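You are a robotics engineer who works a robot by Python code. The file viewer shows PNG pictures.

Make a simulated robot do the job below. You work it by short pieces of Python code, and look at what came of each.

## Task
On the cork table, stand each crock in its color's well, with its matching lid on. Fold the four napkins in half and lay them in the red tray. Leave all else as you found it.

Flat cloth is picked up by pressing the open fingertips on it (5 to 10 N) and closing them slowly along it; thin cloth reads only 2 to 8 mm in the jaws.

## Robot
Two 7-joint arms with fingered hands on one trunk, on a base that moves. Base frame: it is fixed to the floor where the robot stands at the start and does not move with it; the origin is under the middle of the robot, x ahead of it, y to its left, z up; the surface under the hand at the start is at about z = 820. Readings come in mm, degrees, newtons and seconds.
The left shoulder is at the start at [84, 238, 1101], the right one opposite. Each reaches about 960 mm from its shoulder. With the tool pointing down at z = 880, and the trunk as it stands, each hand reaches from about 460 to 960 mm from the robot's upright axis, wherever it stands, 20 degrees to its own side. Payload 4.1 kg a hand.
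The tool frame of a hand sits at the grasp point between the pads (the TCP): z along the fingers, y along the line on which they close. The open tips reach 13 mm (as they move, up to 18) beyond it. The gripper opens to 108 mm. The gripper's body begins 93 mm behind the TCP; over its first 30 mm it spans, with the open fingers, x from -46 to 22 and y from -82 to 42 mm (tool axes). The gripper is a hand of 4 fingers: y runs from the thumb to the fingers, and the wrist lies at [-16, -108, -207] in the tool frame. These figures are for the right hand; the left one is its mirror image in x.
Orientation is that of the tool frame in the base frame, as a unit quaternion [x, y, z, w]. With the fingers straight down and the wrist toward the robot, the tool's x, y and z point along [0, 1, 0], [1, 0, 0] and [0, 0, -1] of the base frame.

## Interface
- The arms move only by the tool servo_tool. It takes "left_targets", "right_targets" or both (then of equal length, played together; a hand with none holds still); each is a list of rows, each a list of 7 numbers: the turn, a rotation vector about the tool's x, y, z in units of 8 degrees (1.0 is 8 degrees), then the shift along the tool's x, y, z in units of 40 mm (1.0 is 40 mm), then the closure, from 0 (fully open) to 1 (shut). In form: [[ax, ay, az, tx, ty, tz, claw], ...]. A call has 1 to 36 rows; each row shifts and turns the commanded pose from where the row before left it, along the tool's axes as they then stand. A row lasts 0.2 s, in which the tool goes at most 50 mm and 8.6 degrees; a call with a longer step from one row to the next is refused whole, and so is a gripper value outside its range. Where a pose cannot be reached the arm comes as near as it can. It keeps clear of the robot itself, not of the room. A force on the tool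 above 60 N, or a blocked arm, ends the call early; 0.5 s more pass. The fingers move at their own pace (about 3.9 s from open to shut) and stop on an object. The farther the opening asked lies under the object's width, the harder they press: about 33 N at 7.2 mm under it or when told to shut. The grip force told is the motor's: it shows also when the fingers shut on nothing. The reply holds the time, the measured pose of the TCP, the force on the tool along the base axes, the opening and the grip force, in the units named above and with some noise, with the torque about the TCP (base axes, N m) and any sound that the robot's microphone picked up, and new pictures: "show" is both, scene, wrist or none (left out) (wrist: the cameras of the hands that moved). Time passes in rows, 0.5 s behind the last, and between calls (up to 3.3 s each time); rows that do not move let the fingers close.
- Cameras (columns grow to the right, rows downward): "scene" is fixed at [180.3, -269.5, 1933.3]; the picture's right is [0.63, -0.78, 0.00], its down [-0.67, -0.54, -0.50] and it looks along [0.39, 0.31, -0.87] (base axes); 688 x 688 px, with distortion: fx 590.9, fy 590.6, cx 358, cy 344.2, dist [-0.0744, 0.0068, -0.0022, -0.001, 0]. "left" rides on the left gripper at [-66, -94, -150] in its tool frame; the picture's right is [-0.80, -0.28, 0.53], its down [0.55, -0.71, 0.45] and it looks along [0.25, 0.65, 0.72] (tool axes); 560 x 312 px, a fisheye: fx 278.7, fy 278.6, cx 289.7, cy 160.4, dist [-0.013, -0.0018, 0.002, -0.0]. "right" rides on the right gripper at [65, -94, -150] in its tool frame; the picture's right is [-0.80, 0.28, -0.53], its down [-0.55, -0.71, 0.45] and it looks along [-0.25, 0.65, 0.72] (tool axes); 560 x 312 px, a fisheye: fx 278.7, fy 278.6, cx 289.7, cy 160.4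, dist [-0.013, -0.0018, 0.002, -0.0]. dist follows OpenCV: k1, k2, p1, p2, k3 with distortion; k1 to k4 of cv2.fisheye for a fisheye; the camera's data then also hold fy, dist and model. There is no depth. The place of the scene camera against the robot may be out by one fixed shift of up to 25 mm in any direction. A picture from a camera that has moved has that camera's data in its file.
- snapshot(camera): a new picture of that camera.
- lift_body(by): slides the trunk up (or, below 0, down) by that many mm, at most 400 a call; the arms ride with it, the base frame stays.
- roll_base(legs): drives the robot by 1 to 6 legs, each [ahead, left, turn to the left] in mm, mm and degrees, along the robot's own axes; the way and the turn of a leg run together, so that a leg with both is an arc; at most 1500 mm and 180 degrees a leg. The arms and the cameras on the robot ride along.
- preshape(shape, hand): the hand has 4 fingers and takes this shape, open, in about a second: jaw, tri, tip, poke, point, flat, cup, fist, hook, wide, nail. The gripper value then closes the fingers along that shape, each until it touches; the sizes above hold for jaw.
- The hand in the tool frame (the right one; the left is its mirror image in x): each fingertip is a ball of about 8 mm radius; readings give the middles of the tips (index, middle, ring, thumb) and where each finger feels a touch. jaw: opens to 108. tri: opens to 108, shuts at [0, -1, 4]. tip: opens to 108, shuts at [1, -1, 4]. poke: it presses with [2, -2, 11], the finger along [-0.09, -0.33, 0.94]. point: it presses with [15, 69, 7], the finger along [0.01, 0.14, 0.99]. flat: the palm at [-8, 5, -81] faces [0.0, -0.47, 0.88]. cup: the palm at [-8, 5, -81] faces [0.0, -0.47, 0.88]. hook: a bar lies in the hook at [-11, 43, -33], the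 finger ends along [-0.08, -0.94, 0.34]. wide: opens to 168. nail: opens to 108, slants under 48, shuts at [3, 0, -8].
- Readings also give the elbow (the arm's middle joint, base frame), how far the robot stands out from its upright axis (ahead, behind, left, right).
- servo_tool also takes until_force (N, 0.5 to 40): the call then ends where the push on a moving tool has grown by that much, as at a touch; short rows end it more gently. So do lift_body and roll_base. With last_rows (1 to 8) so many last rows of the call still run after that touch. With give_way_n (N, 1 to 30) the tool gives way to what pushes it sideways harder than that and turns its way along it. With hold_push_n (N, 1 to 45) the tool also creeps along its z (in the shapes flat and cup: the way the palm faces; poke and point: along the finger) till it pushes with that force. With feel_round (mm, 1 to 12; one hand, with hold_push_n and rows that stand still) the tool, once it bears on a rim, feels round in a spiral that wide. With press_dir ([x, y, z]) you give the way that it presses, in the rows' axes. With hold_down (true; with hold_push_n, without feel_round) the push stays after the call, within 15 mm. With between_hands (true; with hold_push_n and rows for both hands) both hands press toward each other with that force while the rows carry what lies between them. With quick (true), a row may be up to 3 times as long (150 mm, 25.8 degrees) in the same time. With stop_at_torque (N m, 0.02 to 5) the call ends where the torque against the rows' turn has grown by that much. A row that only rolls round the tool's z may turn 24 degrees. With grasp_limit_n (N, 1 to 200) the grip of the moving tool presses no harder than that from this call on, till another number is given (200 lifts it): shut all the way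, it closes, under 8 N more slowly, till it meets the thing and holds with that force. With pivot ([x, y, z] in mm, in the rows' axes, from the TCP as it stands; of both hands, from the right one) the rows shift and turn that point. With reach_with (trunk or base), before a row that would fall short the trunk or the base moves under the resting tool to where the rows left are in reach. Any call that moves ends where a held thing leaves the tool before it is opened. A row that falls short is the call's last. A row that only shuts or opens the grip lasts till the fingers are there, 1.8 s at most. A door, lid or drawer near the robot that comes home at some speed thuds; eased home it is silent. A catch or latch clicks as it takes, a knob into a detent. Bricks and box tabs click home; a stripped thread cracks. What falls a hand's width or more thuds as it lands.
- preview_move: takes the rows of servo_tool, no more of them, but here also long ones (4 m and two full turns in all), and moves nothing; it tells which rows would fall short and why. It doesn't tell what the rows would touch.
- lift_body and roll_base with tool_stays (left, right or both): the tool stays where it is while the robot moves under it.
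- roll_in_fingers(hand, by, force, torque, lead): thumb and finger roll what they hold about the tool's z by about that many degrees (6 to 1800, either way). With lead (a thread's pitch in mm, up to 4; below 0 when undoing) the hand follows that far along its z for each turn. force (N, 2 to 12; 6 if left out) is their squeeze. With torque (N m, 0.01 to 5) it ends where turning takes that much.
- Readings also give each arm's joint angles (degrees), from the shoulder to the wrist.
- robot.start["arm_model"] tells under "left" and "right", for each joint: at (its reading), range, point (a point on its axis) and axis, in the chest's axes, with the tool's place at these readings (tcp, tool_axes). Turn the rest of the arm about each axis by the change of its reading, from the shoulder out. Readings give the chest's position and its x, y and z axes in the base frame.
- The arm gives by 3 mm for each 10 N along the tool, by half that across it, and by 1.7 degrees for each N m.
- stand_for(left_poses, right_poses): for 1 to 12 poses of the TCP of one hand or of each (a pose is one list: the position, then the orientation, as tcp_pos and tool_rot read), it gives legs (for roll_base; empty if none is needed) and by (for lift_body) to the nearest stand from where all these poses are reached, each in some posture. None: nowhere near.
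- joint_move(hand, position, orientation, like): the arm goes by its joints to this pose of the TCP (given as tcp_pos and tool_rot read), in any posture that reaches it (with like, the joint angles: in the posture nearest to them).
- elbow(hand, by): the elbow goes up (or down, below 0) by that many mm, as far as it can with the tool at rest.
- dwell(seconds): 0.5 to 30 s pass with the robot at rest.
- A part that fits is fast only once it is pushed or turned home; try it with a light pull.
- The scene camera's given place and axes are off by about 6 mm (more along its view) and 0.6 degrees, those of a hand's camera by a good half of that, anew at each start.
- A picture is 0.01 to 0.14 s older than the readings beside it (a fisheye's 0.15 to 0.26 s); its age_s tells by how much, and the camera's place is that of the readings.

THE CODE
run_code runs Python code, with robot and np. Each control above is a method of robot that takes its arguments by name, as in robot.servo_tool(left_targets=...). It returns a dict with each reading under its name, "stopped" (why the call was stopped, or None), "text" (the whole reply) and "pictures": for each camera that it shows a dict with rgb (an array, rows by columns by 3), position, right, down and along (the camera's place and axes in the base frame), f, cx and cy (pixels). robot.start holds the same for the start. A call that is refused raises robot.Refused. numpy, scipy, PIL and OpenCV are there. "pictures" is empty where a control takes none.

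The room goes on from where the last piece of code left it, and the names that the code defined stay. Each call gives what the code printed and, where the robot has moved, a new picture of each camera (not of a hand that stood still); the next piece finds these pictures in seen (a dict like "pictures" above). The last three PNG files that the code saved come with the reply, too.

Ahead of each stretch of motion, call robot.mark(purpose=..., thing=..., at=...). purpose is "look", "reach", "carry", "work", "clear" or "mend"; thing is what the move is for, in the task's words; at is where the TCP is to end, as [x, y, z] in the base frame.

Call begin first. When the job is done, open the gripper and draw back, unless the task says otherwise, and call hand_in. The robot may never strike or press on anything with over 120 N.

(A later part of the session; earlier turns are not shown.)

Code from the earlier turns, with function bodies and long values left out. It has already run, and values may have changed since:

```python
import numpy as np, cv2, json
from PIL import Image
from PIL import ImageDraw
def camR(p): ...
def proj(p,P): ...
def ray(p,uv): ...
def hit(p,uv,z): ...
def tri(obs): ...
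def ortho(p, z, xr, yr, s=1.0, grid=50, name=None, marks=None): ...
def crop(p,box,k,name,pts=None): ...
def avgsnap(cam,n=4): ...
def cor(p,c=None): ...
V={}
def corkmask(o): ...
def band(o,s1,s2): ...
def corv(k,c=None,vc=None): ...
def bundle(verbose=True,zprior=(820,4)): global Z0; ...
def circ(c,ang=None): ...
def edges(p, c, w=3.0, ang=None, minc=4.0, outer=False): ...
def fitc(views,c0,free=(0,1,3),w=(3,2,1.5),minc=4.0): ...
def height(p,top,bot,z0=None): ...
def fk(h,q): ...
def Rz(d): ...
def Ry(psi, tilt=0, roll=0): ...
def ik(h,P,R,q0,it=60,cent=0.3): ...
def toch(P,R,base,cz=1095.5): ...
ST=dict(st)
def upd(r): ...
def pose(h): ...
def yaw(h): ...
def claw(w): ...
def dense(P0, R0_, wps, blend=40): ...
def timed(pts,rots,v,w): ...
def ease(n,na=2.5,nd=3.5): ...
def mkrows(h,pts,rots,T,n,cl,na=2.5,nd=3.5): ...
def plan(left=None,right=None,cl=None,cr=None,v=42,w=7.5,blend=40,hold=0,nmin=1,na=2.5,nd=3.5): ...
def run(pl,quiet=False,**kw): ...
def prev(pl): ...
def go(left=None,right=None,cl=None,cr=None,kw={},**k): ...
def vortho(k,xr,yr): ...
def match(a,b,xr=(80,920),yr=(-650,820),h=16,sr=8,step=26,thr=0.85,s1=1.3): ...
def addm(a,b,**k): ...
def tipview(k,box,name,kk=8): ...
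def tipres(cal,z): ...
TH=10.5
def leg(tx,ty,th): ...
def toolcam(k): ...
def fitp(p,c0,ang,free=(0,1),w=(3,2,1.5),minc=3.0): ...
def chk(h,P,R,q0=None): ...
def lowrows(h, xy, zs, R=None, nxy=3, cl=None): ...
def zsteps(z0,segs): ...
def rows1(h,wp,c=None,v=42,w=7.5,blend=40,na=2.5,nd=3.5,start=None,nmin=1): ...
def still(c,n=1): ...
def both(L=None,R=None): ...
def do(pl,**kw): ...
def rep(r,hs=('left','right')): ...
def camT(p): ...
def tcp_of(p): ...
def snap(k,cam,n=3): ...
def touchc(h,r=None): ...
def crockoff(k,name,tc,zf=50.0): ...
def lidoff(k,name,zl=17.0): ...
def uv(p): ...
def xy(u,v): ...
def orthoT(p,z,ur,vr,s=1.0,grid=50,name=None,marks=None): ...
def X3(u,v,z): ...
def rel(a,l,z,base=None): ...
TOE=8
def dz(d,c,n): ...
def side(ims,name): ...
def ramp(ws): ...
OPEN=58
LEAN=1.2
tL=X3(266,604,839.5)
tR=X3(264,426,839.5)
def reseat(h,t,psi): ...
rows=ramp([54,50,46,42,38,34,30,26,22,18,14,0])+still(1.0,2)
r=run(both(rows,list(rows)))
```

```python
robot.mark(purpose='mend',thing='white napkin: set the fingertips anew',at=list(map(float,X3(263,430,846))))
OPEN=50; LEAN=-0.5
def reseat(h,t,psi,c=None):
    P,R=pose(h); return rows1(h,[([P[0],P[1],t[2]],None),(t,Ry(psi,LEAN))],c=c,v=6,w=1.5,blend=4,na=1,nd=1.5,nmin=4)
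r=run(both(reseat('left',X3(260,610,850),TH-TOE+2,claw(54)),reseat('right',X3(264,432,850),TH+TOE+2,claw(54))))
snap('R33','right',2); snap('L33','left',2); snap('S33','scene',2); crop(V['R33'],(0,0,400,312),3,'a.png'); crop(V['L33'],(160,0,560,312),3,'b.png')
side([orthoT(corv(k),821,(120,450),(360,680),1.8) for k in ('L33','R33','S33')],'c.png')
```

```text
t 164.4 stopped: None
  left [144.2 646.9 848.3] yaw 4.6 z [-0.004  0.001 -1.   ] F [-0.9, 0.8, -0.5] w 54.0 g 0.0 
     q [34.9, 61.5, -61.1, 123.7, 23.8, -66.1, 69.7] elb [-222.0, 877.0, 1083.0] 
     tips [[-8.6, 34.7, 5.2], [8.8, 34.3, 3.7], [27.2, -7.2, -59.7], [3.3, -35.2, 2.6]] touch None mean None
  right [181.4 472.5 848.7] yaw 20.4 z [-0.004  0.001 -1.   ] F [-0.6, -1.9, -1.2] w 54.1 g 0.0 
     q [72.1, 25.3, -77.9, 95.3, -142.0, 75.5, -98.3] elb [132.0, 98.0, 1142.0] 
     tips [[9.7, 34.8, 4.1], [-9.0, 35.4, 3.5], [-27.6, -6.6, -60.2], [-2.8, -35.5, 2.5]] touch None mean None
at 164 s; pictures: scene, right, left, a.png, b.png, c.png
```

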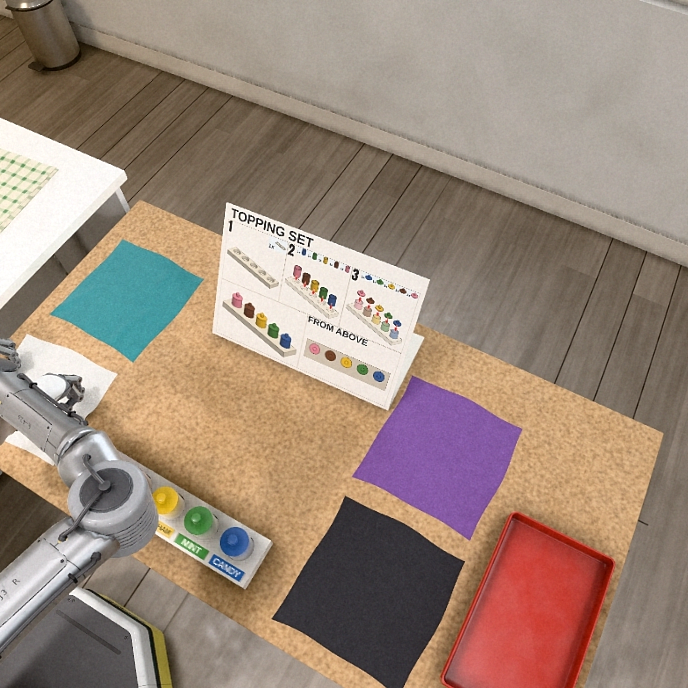

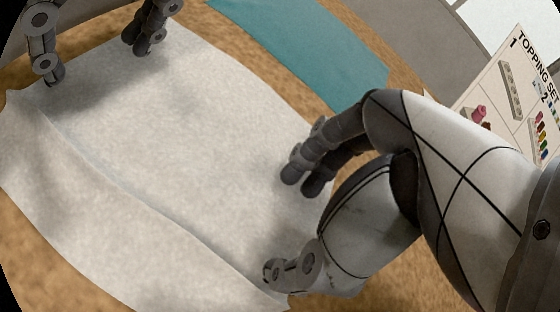

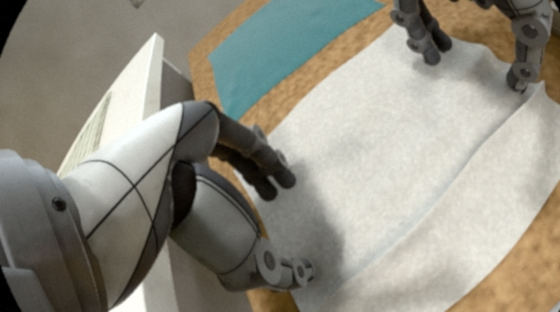

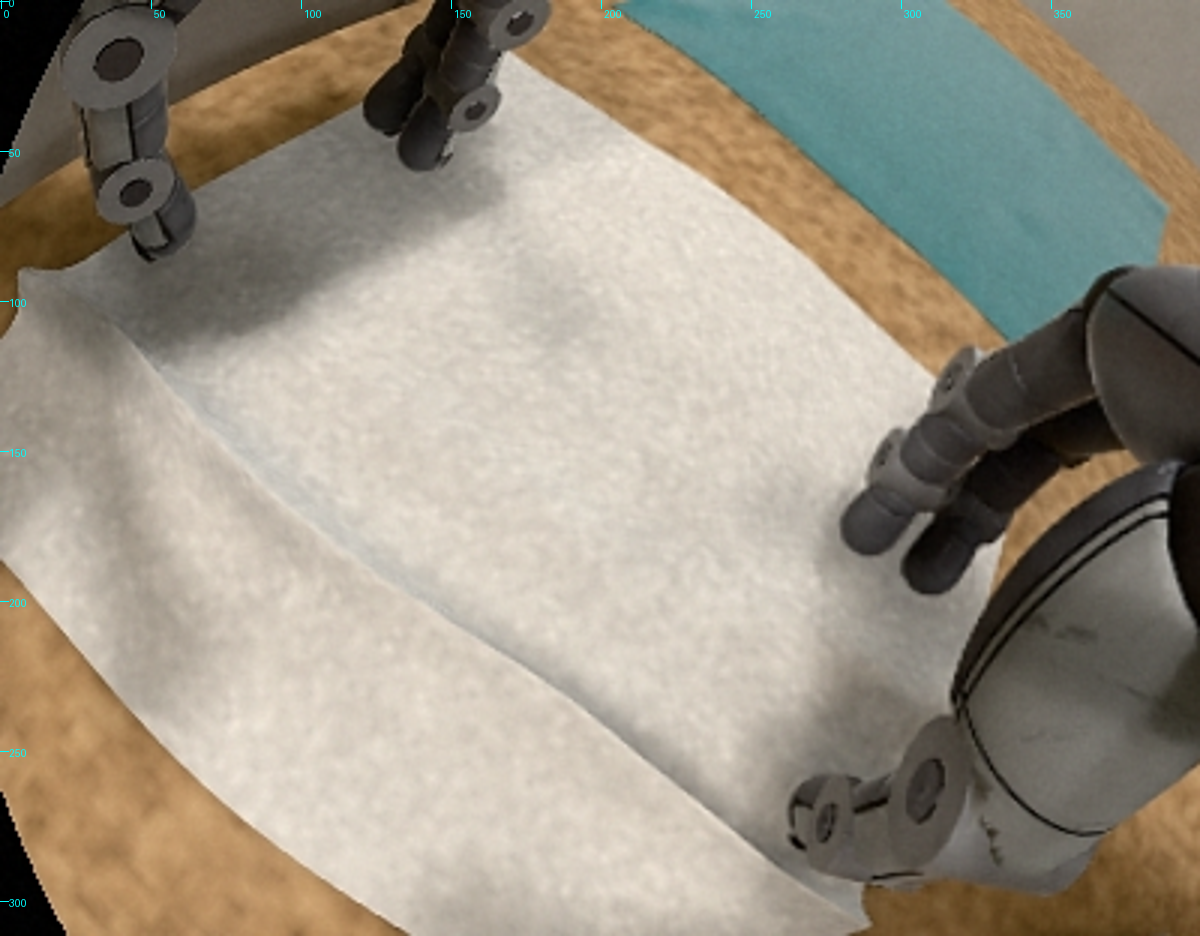

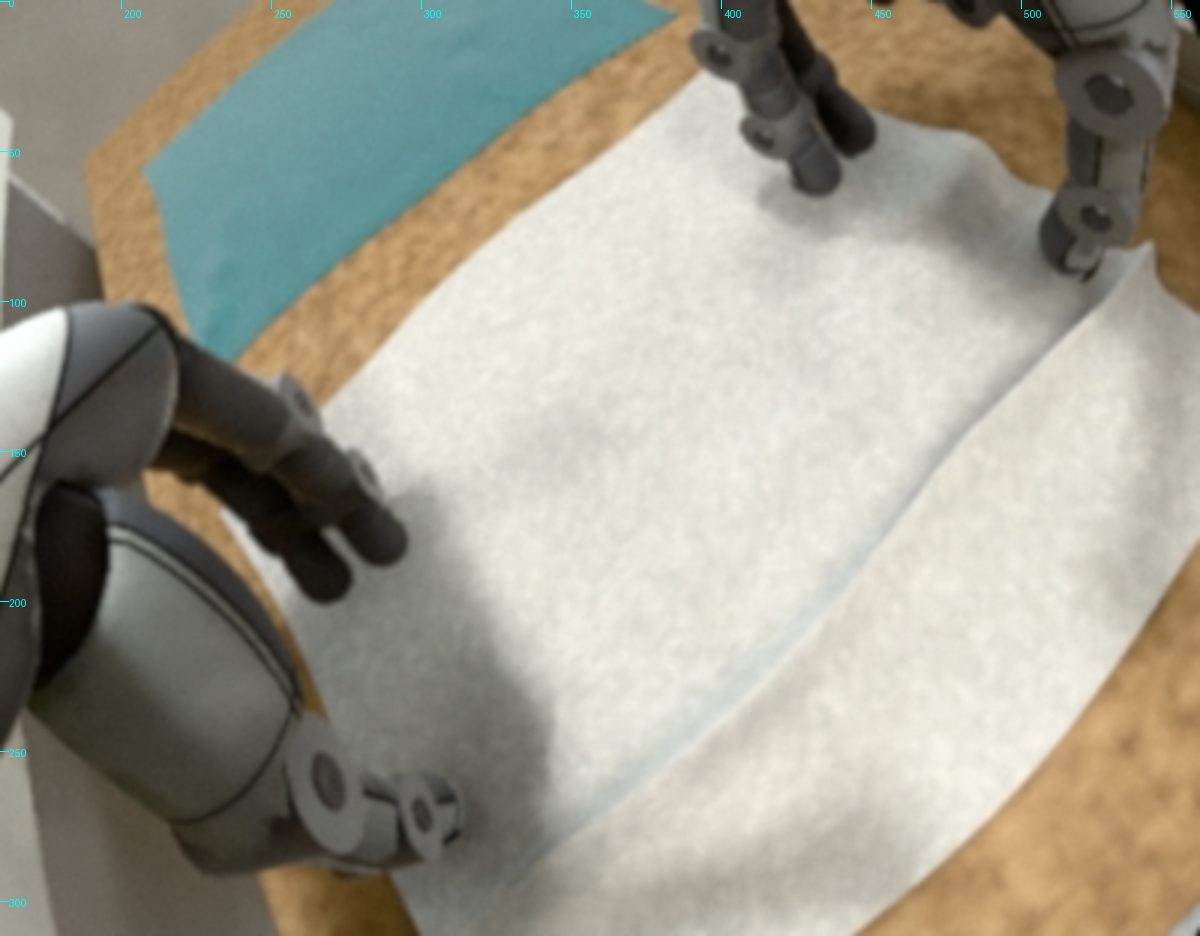

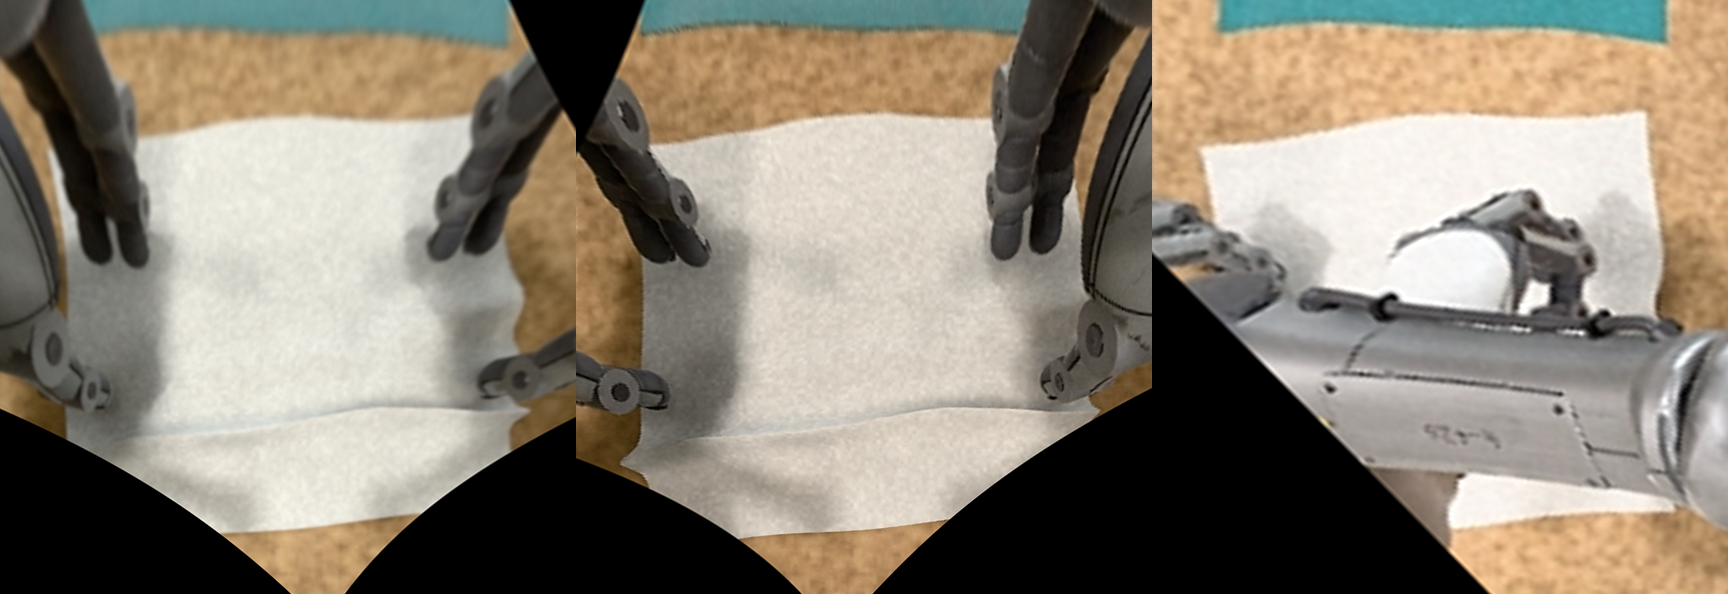

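```python
OPEN=45
robot.mark(purpose='work',thing='white napkin: pinch along its middle',at=list(map(float,X3(265,429,834))))
Ll=rows1('left',[(X3(249.5,607,843),None),(X3(249.5,607,838.5),Ry(TH-4,-0.2))],c=claw(OPEN),v=7,blend=4,na=1,nd=2)
Rr=rows1('right',[(X3(265,429,843),None),(X3(265,429,838.5),Ry(TH+11,-0.7))],c=claw(OPEN),v=7,blend=4,na=1,nd=2)
r=run(both(Ll,Rr)); print(ST['left_ft_torque'],ST['right_ft_torque'])
c=claw(OPEN); rows=still(c,4)+still(1.0,3)
r=run(both(rows,list(rows)),hold_push_n=5.5); print(ST['left_ft_torque'],ST['right_ft_torque'])
def look(n,ur=(120,450),vr=(360,680)):
    snap('R%d'%n,'right',2); snap('L%d'%n,'left',2); snap('S%d'%n,'scene',2); crop(V['R%d'%n],(0,0,400,312),3,'a.png'); crop(V['L%d'%n],(160,0,560,312),3,'b.png')
    side([orthoT(corv(k+str(n)),821,ur,vr,1.8) for k in 'LRS'],'c.png')
look(34)
```

```text
t 165.7 stopped: None
  left [134.4 642.4 838.8] yaw 6.2 z [-0.006 -0.    -1.   ] F [0.0, 1.1, 0.7] w 45.4 g 0.0 
     q [33.1, 60.7, -61.3, 124.4, 21.2, -67.5, 71.7] elb [-228.0, 874.0, 1073.0] 
     tips [[-9.2, 30.1, 4.1], [9.0, 30.6, 4.2], [26.9, -7.3, -58.5], [3.1, -30.8, 3.7]] touch None mean None
  right [182.  470.1 838.3] yaw 21.8 z [-0.014 -0.01  -1.   ] F [0.1, 0.0, -0.4] w 42.9 g 0.1 
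     q [71.6, 25.4, -78.6, 94.3, -141.7, 73.7, -100.0] elb [132.0, 96.0, 1139.0] 
     tips [[9.3, 29.6, 4.6], [-9.4, 30.3, 4.8], [-27.6, -8.0, -59.5], [-3.3, -30.2, 3.7]] touch None mean None
[-0.17, 0.01, 0.13] [0.24, 0.01, 0.2]
t 172.4 stopped: None
  left [133.1 642.6 833.6] yaw 6.2 z [-0.003 -0.    -1.   ] F [-2.4, 2.7, 5.3] w 0.0 g 30.0 
     q [32.5, 60.3, -61.4, 123.7, 20.5, -66.9, 71.6] elb [-229.0, 873.0, 1070.0] 
     tips [[-10.8, 6.7, 4.1], [10.4, -13.8, -4.7], [26.9, -4.6, -71.2], [-3.0, 1.4, 1.7]] touch None mean [-1.04, 1.99, 4.42]
  right [181.  470.1 832.8] yaw 21.8 z [-0.009 -0.003 -1.   ] F [-2.2, -1.3, 6.1] w 0.0 g 29.8 
     q [71.1, 25.2, -79.0, 93.9, -142.4, 73.0, -99.7] elb [130.0, 96.0, 1135.0] 
     tips [[10.4, 18.1, 3.2], [-10.7, -12.7, -6.6], [-27.0, -4.2, -70.6], [5.4, 12.9, -3.0]] touch None mean [-0.89, -0.76, 4.92]
[-0.05, -0.01, 0.19] [0.42, -0.17, 0.03]
at 173 s; pictures: scene, right, left, a.png, b.png, c.png
```

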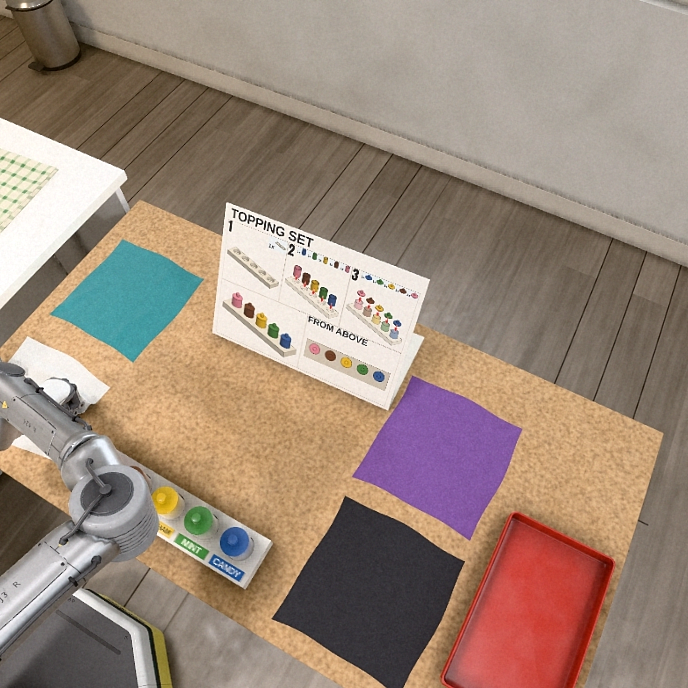

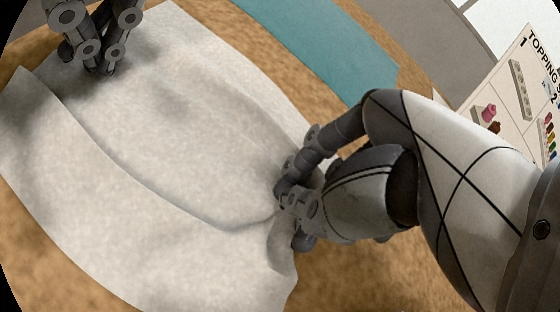

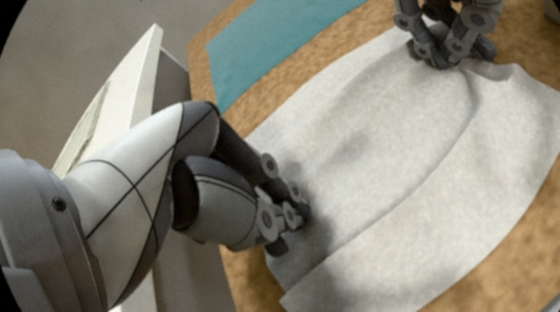

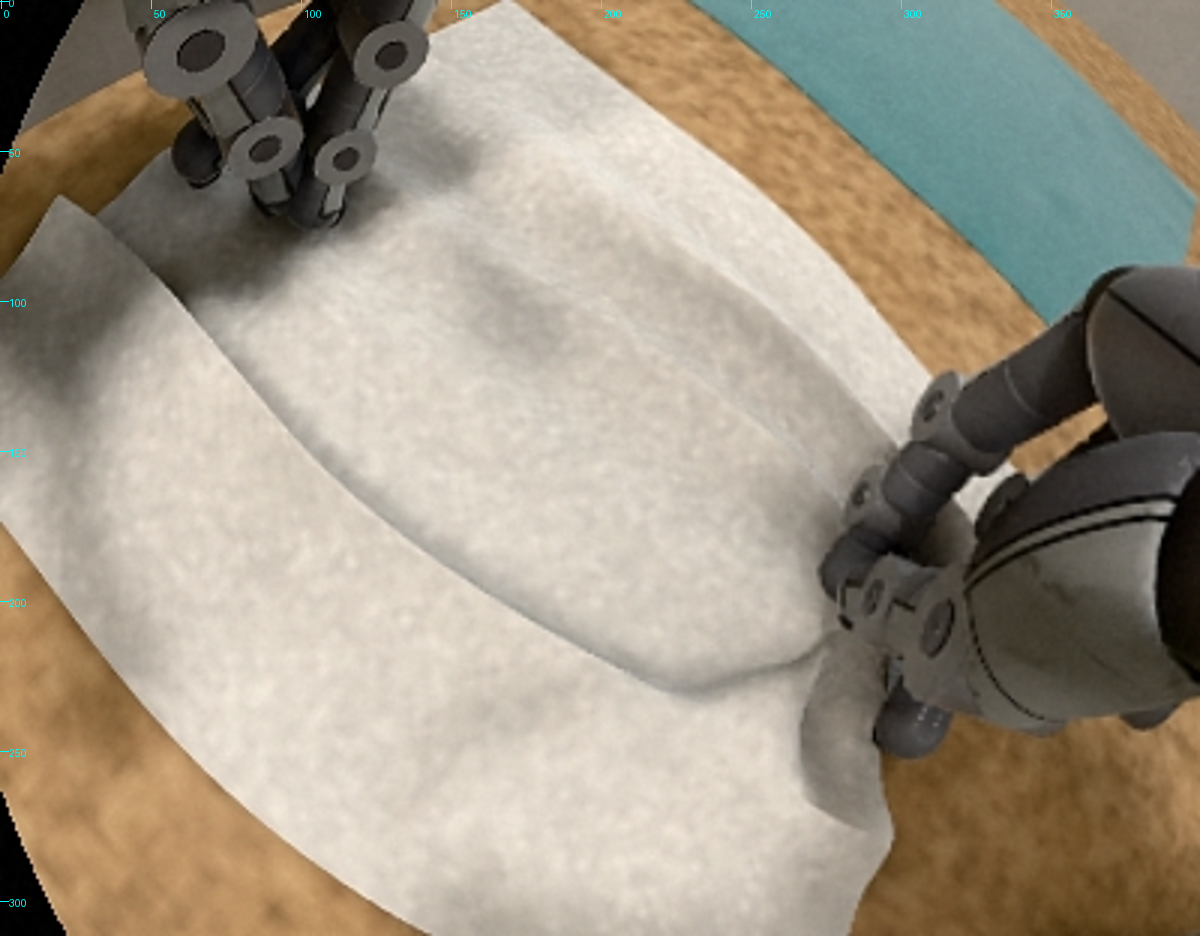

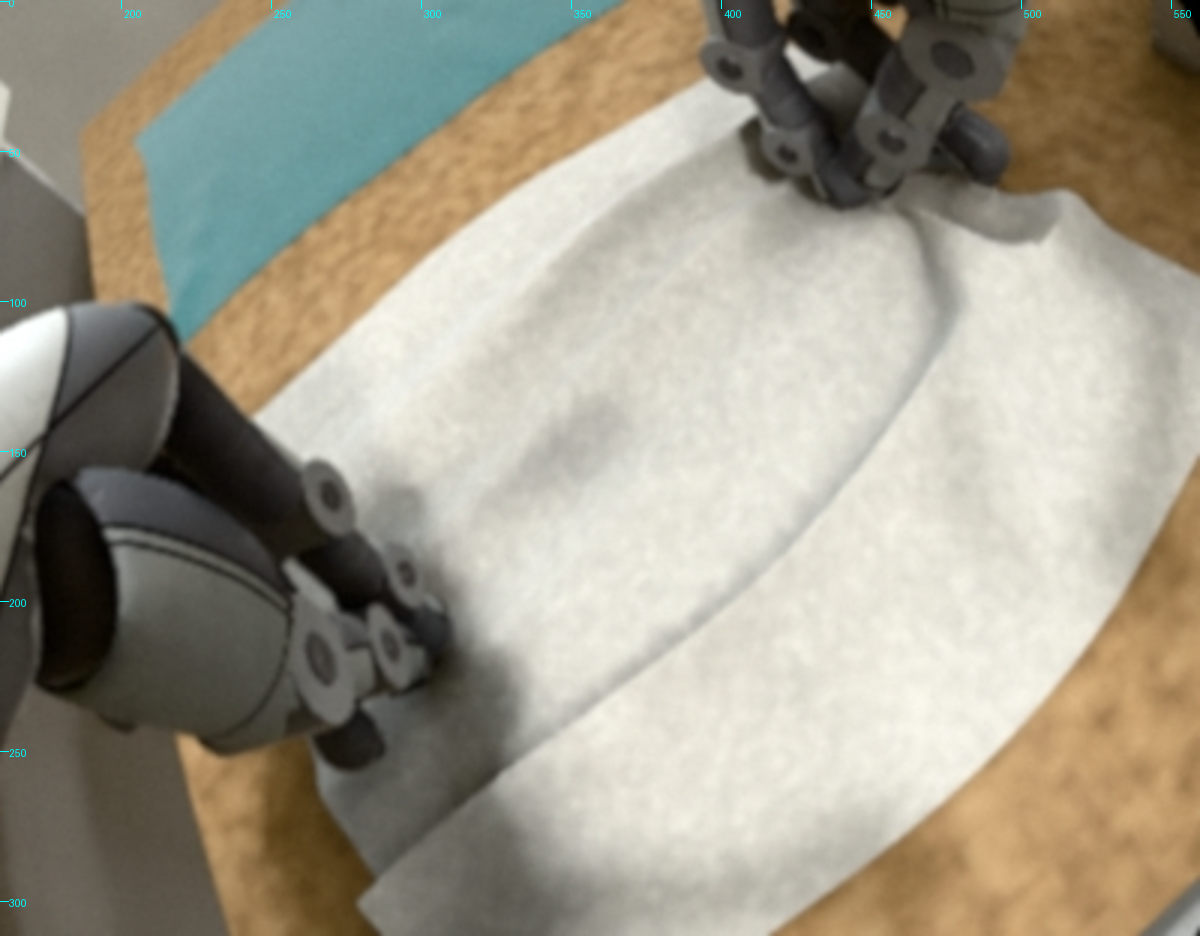

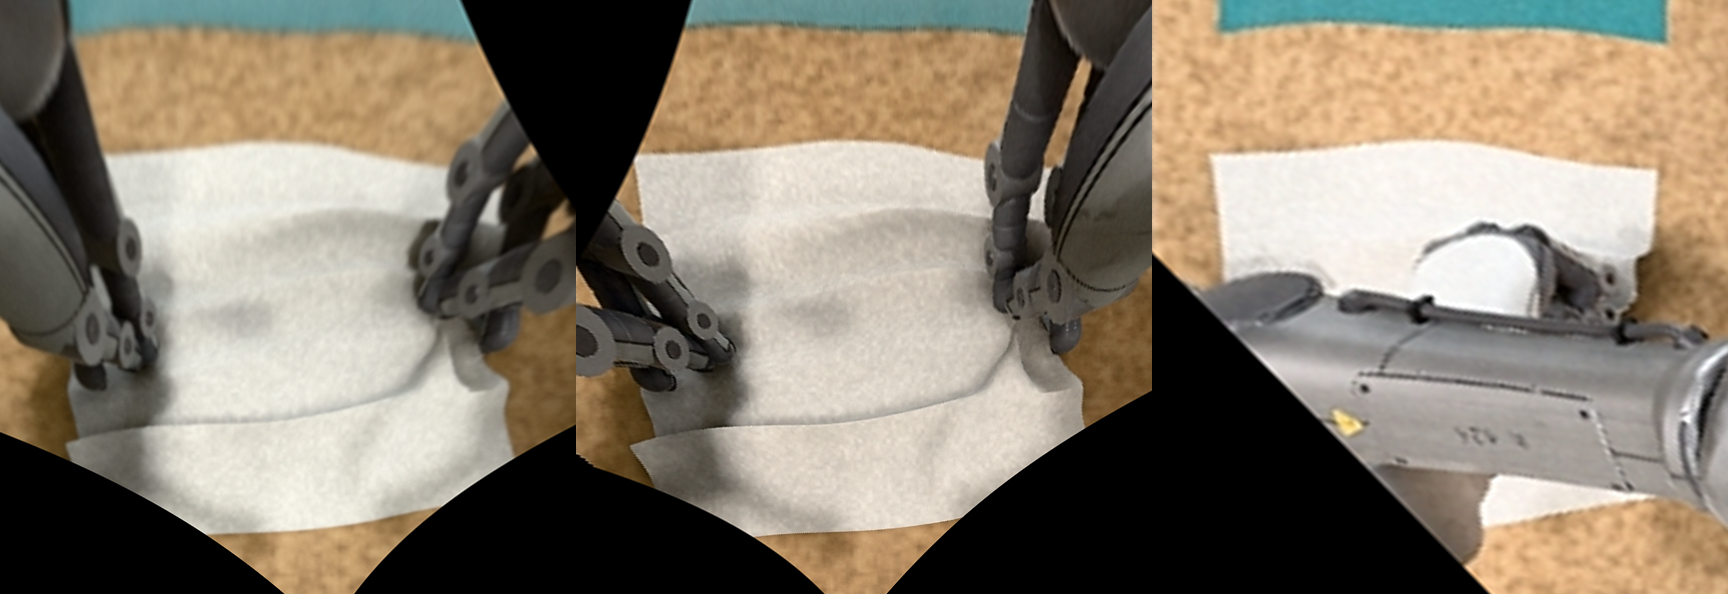

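```python
robot.mark(purpose='mend',thing='white napkin: lift the pinched side',at=list(map(float,X3(264,429,868))))
P,R=pose('left'); Ll=rows1('left',[([P[0],P[1],868],R)],c=lambda i,n: 1.0 if i<1 else claw(45),v=8,na=1,nd=1.5)
P,R=pose('right'); Rr=rows1('right',[([P[0],P[1],868],R)],c=1.0,v=8,na=1,nd=1.5)
r=run(both(Ll+still(claw(45),1),Rr+still(1.0,1)))
look(35)
```

```text
t 174.8 stopped: stopped in row 4 (right hand): the held thing left the tool; the commanded pose is now the measured one
  left [135.  642.3 855.1] yaw 6.2 z [-0.006 -0.    -1.   ] F [0.8, 0.8, 0.0] w 42.2 g 0.1 
     q [34.1, 61.5, -60.2, 126.1, 23.1, -69.0, 71.5] elb [-225.0, 877.0, 1081.0] 
     tips [[-8.9, 30.5, 3.2], [8.7, 29.3, 4.2], [27.4, -7.4, -59.9], [3.4, -30.5, 3.3]] touch None mean None
  right [182.6 469.9 854.7] yaw 21.8 z [-0.014 -0.007 -1.   ] F [-0.1, 0.7, -0.5] w 0.0 g 29.6 
     q [73.0, 26.1, -78.0, 95.4, -140.1, 74.6, -100.0] elb [134.0, 95.0, 1150.0] 
     tips [[9.7, 20.5, 4.1], [-11.2, -13.4, -5.0], [-27.0, -4.2, -70.6], [5.0, 13.7, -3.9]] touch None mean None
at 175 s; pictures: scene, right, left, a.png, b.png, c.png
```

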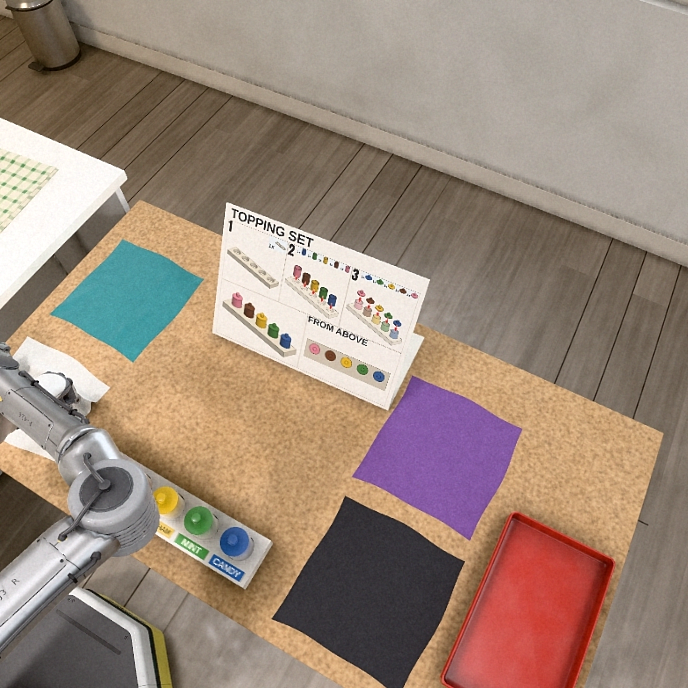

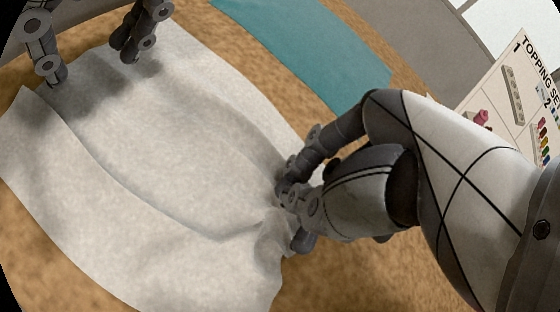

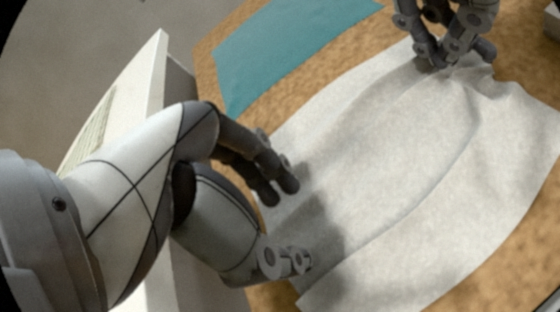

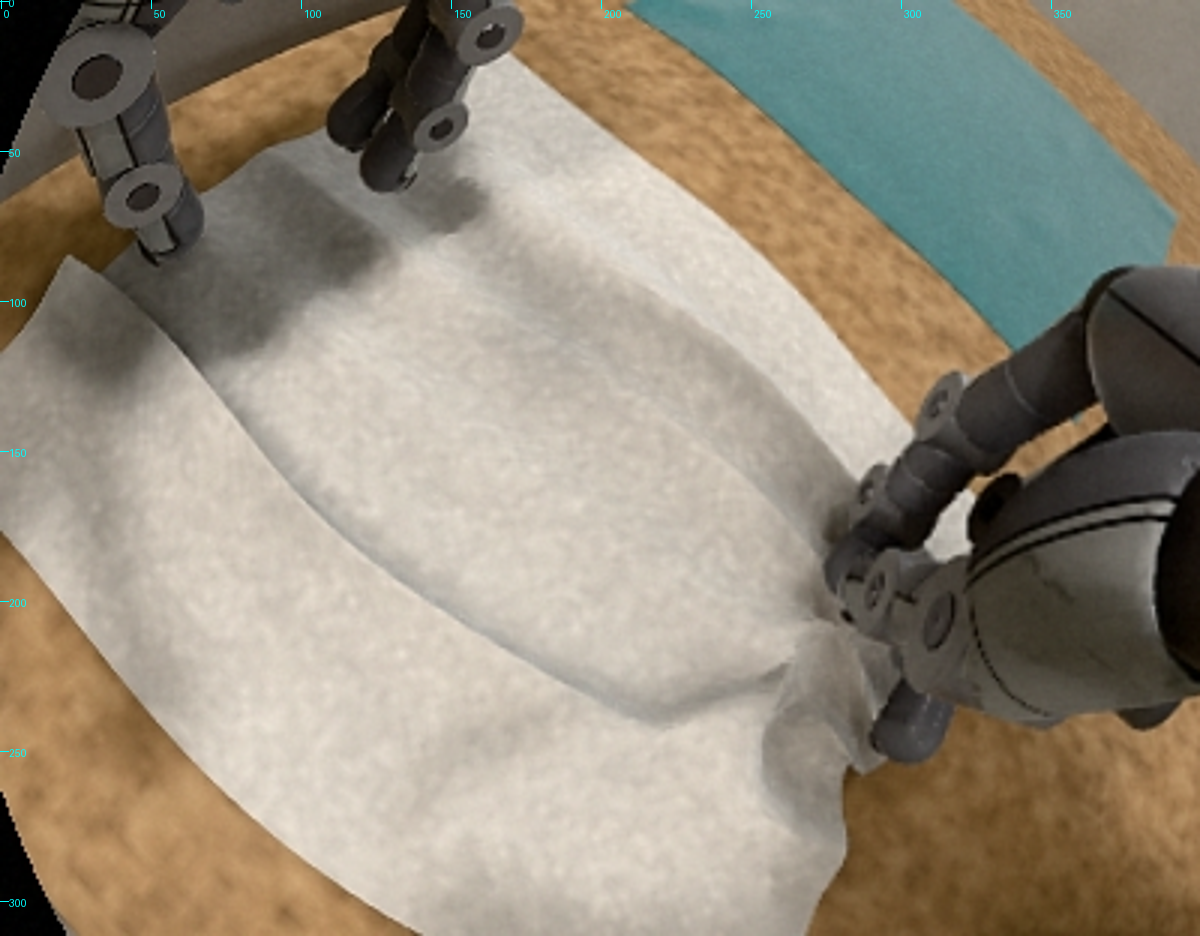

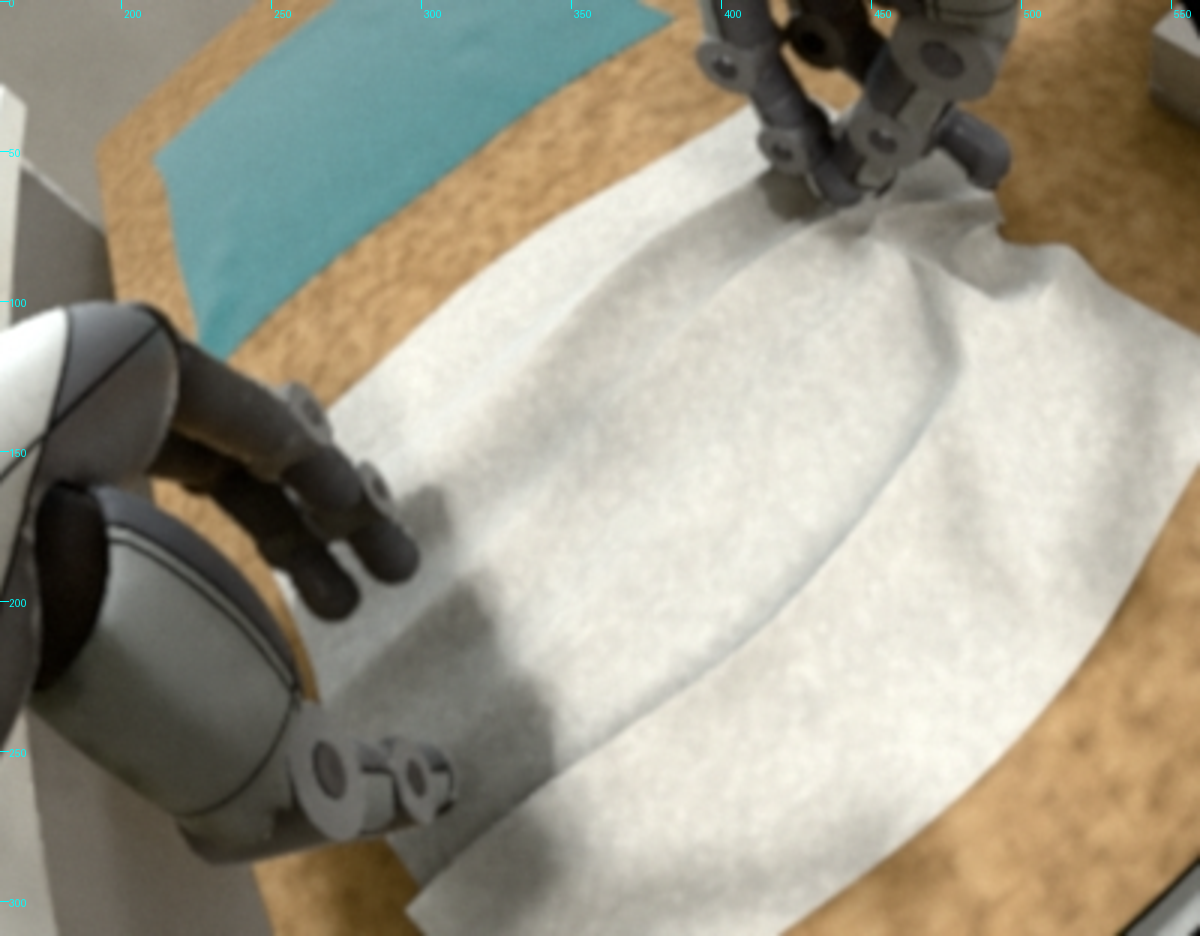

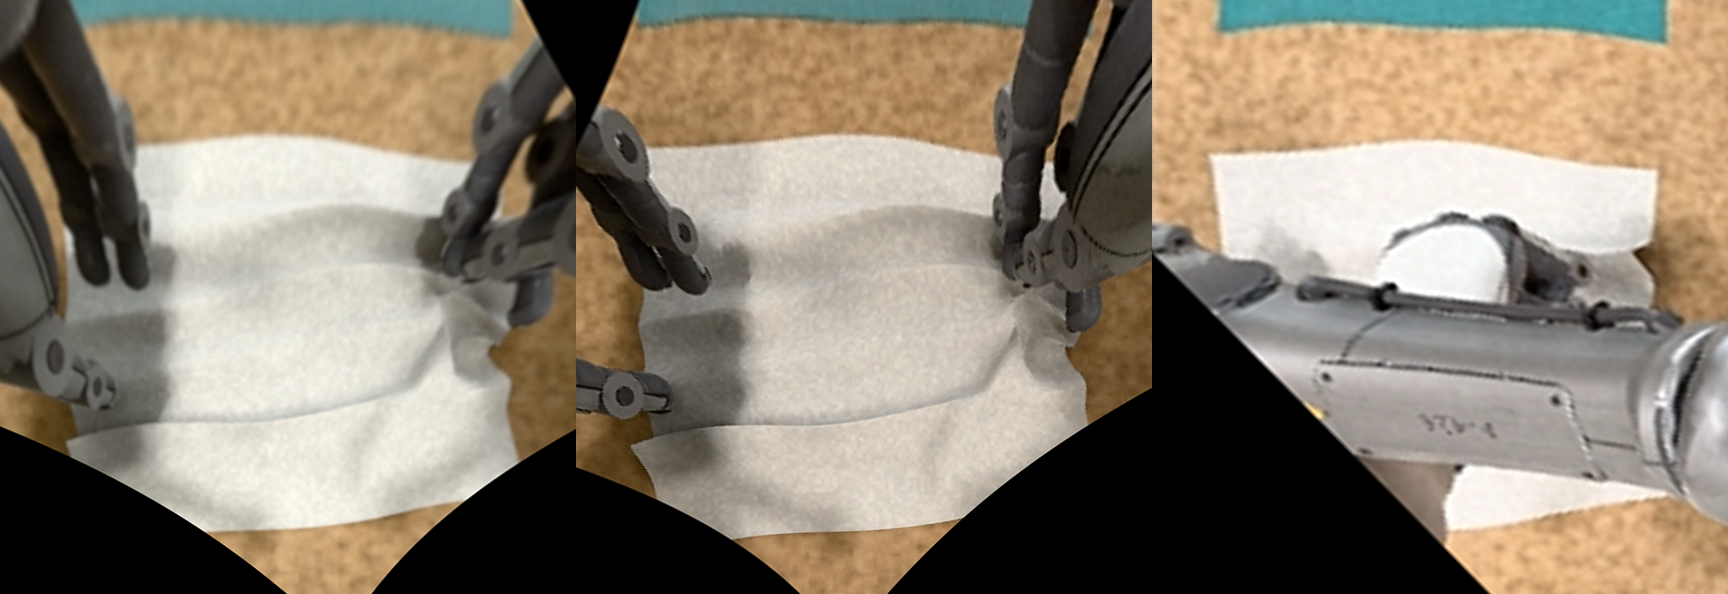

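```python
snap('R35','right',8); snap('L35','left',8); snap('S35','scene',6)
def tcam(p):
    q=dict(p); Rt=Rz(-TH); q['position']=Rt@p['position']
    for a in('right','down','along'): q[a]=Rt@p[a]
    return q
def sweep(ka,kb,ur,vr,zs,win=6,s1=1.2,s2=4):
    cs=[]
    for z in zs:
        a=band(orthoT(corv(ka),z,ur,vr,1.0),s1,s2); b=band(orthoT(corv(kb),z,ur,vr,1.0),s1,s2)
        a=np.tanh(a/0.012); b=np.tanh(b/0.012); G=lambda x:cv2.GaussianBlur(x,(0,0),win)
        cs.append(G(a*b)/np.sqrt(G(a*a)*G(b*b)+1e-9))
    cs=np.array(cs); return zs[cs.argmax(0)],cs.max(0)
def hmap(H,C,ur,vr,name,k=3,lo=818,hi=858,thr=0.3):
    im=cv2.applyColorMap(np.clip((H-lo)/(hi-lo)*255,0,255).astype(np.uint8),cv2.COLORMAP_TURBO)[...,::-1].copy(); im[C<thr]=0
    I=Image.fromarray(im).resize((im.shape[1]*k,im.shape[0]*k),Image.NEAREST); D=ImageDraw.Draw(I,'RGBA')
    for x in range(int(np.ceil(ur[0]/25)*25),ur[1],25): D.line([(0,(ur[1]-x)*k),(I.size[0],(ur[1]-x)*k)],fill=(255,255,255,60)); D.text((2,(ur[1]-x)*k),str(x),fill=(255,255,255,255))
    for y in range(int(np.ceil(vr[0]/25)*25),vr[1],25): D.line([((vr[1]-y)*k,0),((vr[1]-y)*k,I.size[1])],fill=(255,255,255,60)); D.text(((vr[1]-y)*k+2,2),str(y),fill=(255,255,255,255))
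    I.save(name)
ur,vr=(130,420),(370,670)
H,C=sweep('L35','R35',ur,vr,np.arange(816,860,0.5),win=5); hmap(H,C,ur,vr,'a.png')
for v_ in (600,560,520,480,450): print(v_,[(u_,float(H[ur[1]-u_,vr[1]-v_])) for u_ in range(160,400,10) if C[ur[1]-u_,vr[1]-v_]>0.4])
crop(V['R35'],(20,0,160,130),8,'b.png'); crop(V['L35'],(380,0,530,130),8,'c.png')
```

```text
600 [(160, 859.5), (180, 833.0), (190, 836.5), (200, 830.0), (210, 828.5), (220, 820.5), (230, 820.5), (240, 820.0), (250, 850.0), (260, 819.5), (270, 819.0), (280, 819.0), (290, 816.0), (350, 831.5), (360, 824.0), (370, 818.0), (380, 817.0), (390, 821.0)]
560 [(160, 821.0), (170, 818.5), (180, 818.0), (190, 818.5), (200, 822.0), (210, 838.0), (220, 829.5), (230, 820.5), (240, 821.0), (250, 822.0), (260, 819.5), (270, 820.5), (280, 823.5), (290, 859.5), (300, 849.0), (310, 824.5), (320, 827.5), (330, 855.5), (340, 846.0), (350, 835.5), (360, 828.5), (370, 820.0), (380, 816.5), (390, 818.0)]
520 [(160, 830.0), (170, 819.0), (180, 819.0), (190, 818.5), (200, 859.5), (210, 859.0), (220, 820.5), (230, 818.5), (240, 818.0), (250, 820.0), (260, 821.0), (270, 819.0), (280, 819.5), (290, 822.5), (300, 821.5), (310, 820.0), (320, 831.5), (330, 827.5), (340, 821.5), (350, 818.5), (360, 818.5), (370, 820.5), (380, 818.0), (390, 818.0)]
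480 [(170, 819.0), (180, 819.0), (190, 822.5), (200, 822.5), (210, 826.5), (220, 827.0), (230, 818.0), (240, 817.5), (250, 818.0), (260, 819.5), (270, 819.5), (280, 817.5), (290, 819.0), (300, 821.5), (310, 842.0), (320, 825.5), (330, 824.5), (340, 820.0), (350, 819.0), (360, 817.5), (370, 817.0), (380, 817.0), (390, 816.5)]
450 [(160, 816.0), (200, 818.0), (210, 820.0), (220, 825.5), (230, 828.0), (240, 829.0), (250, 827.0), (260, 823.5), (270, 821.5), (280, 818.0), (290, 819.5), (300, 820.0), (310, 822.5), (320, 820.0), (350, 816.0), (360, 821.0), (370, 816.0)]
at 175 s; pictures: a.png, b.png, c.png
```

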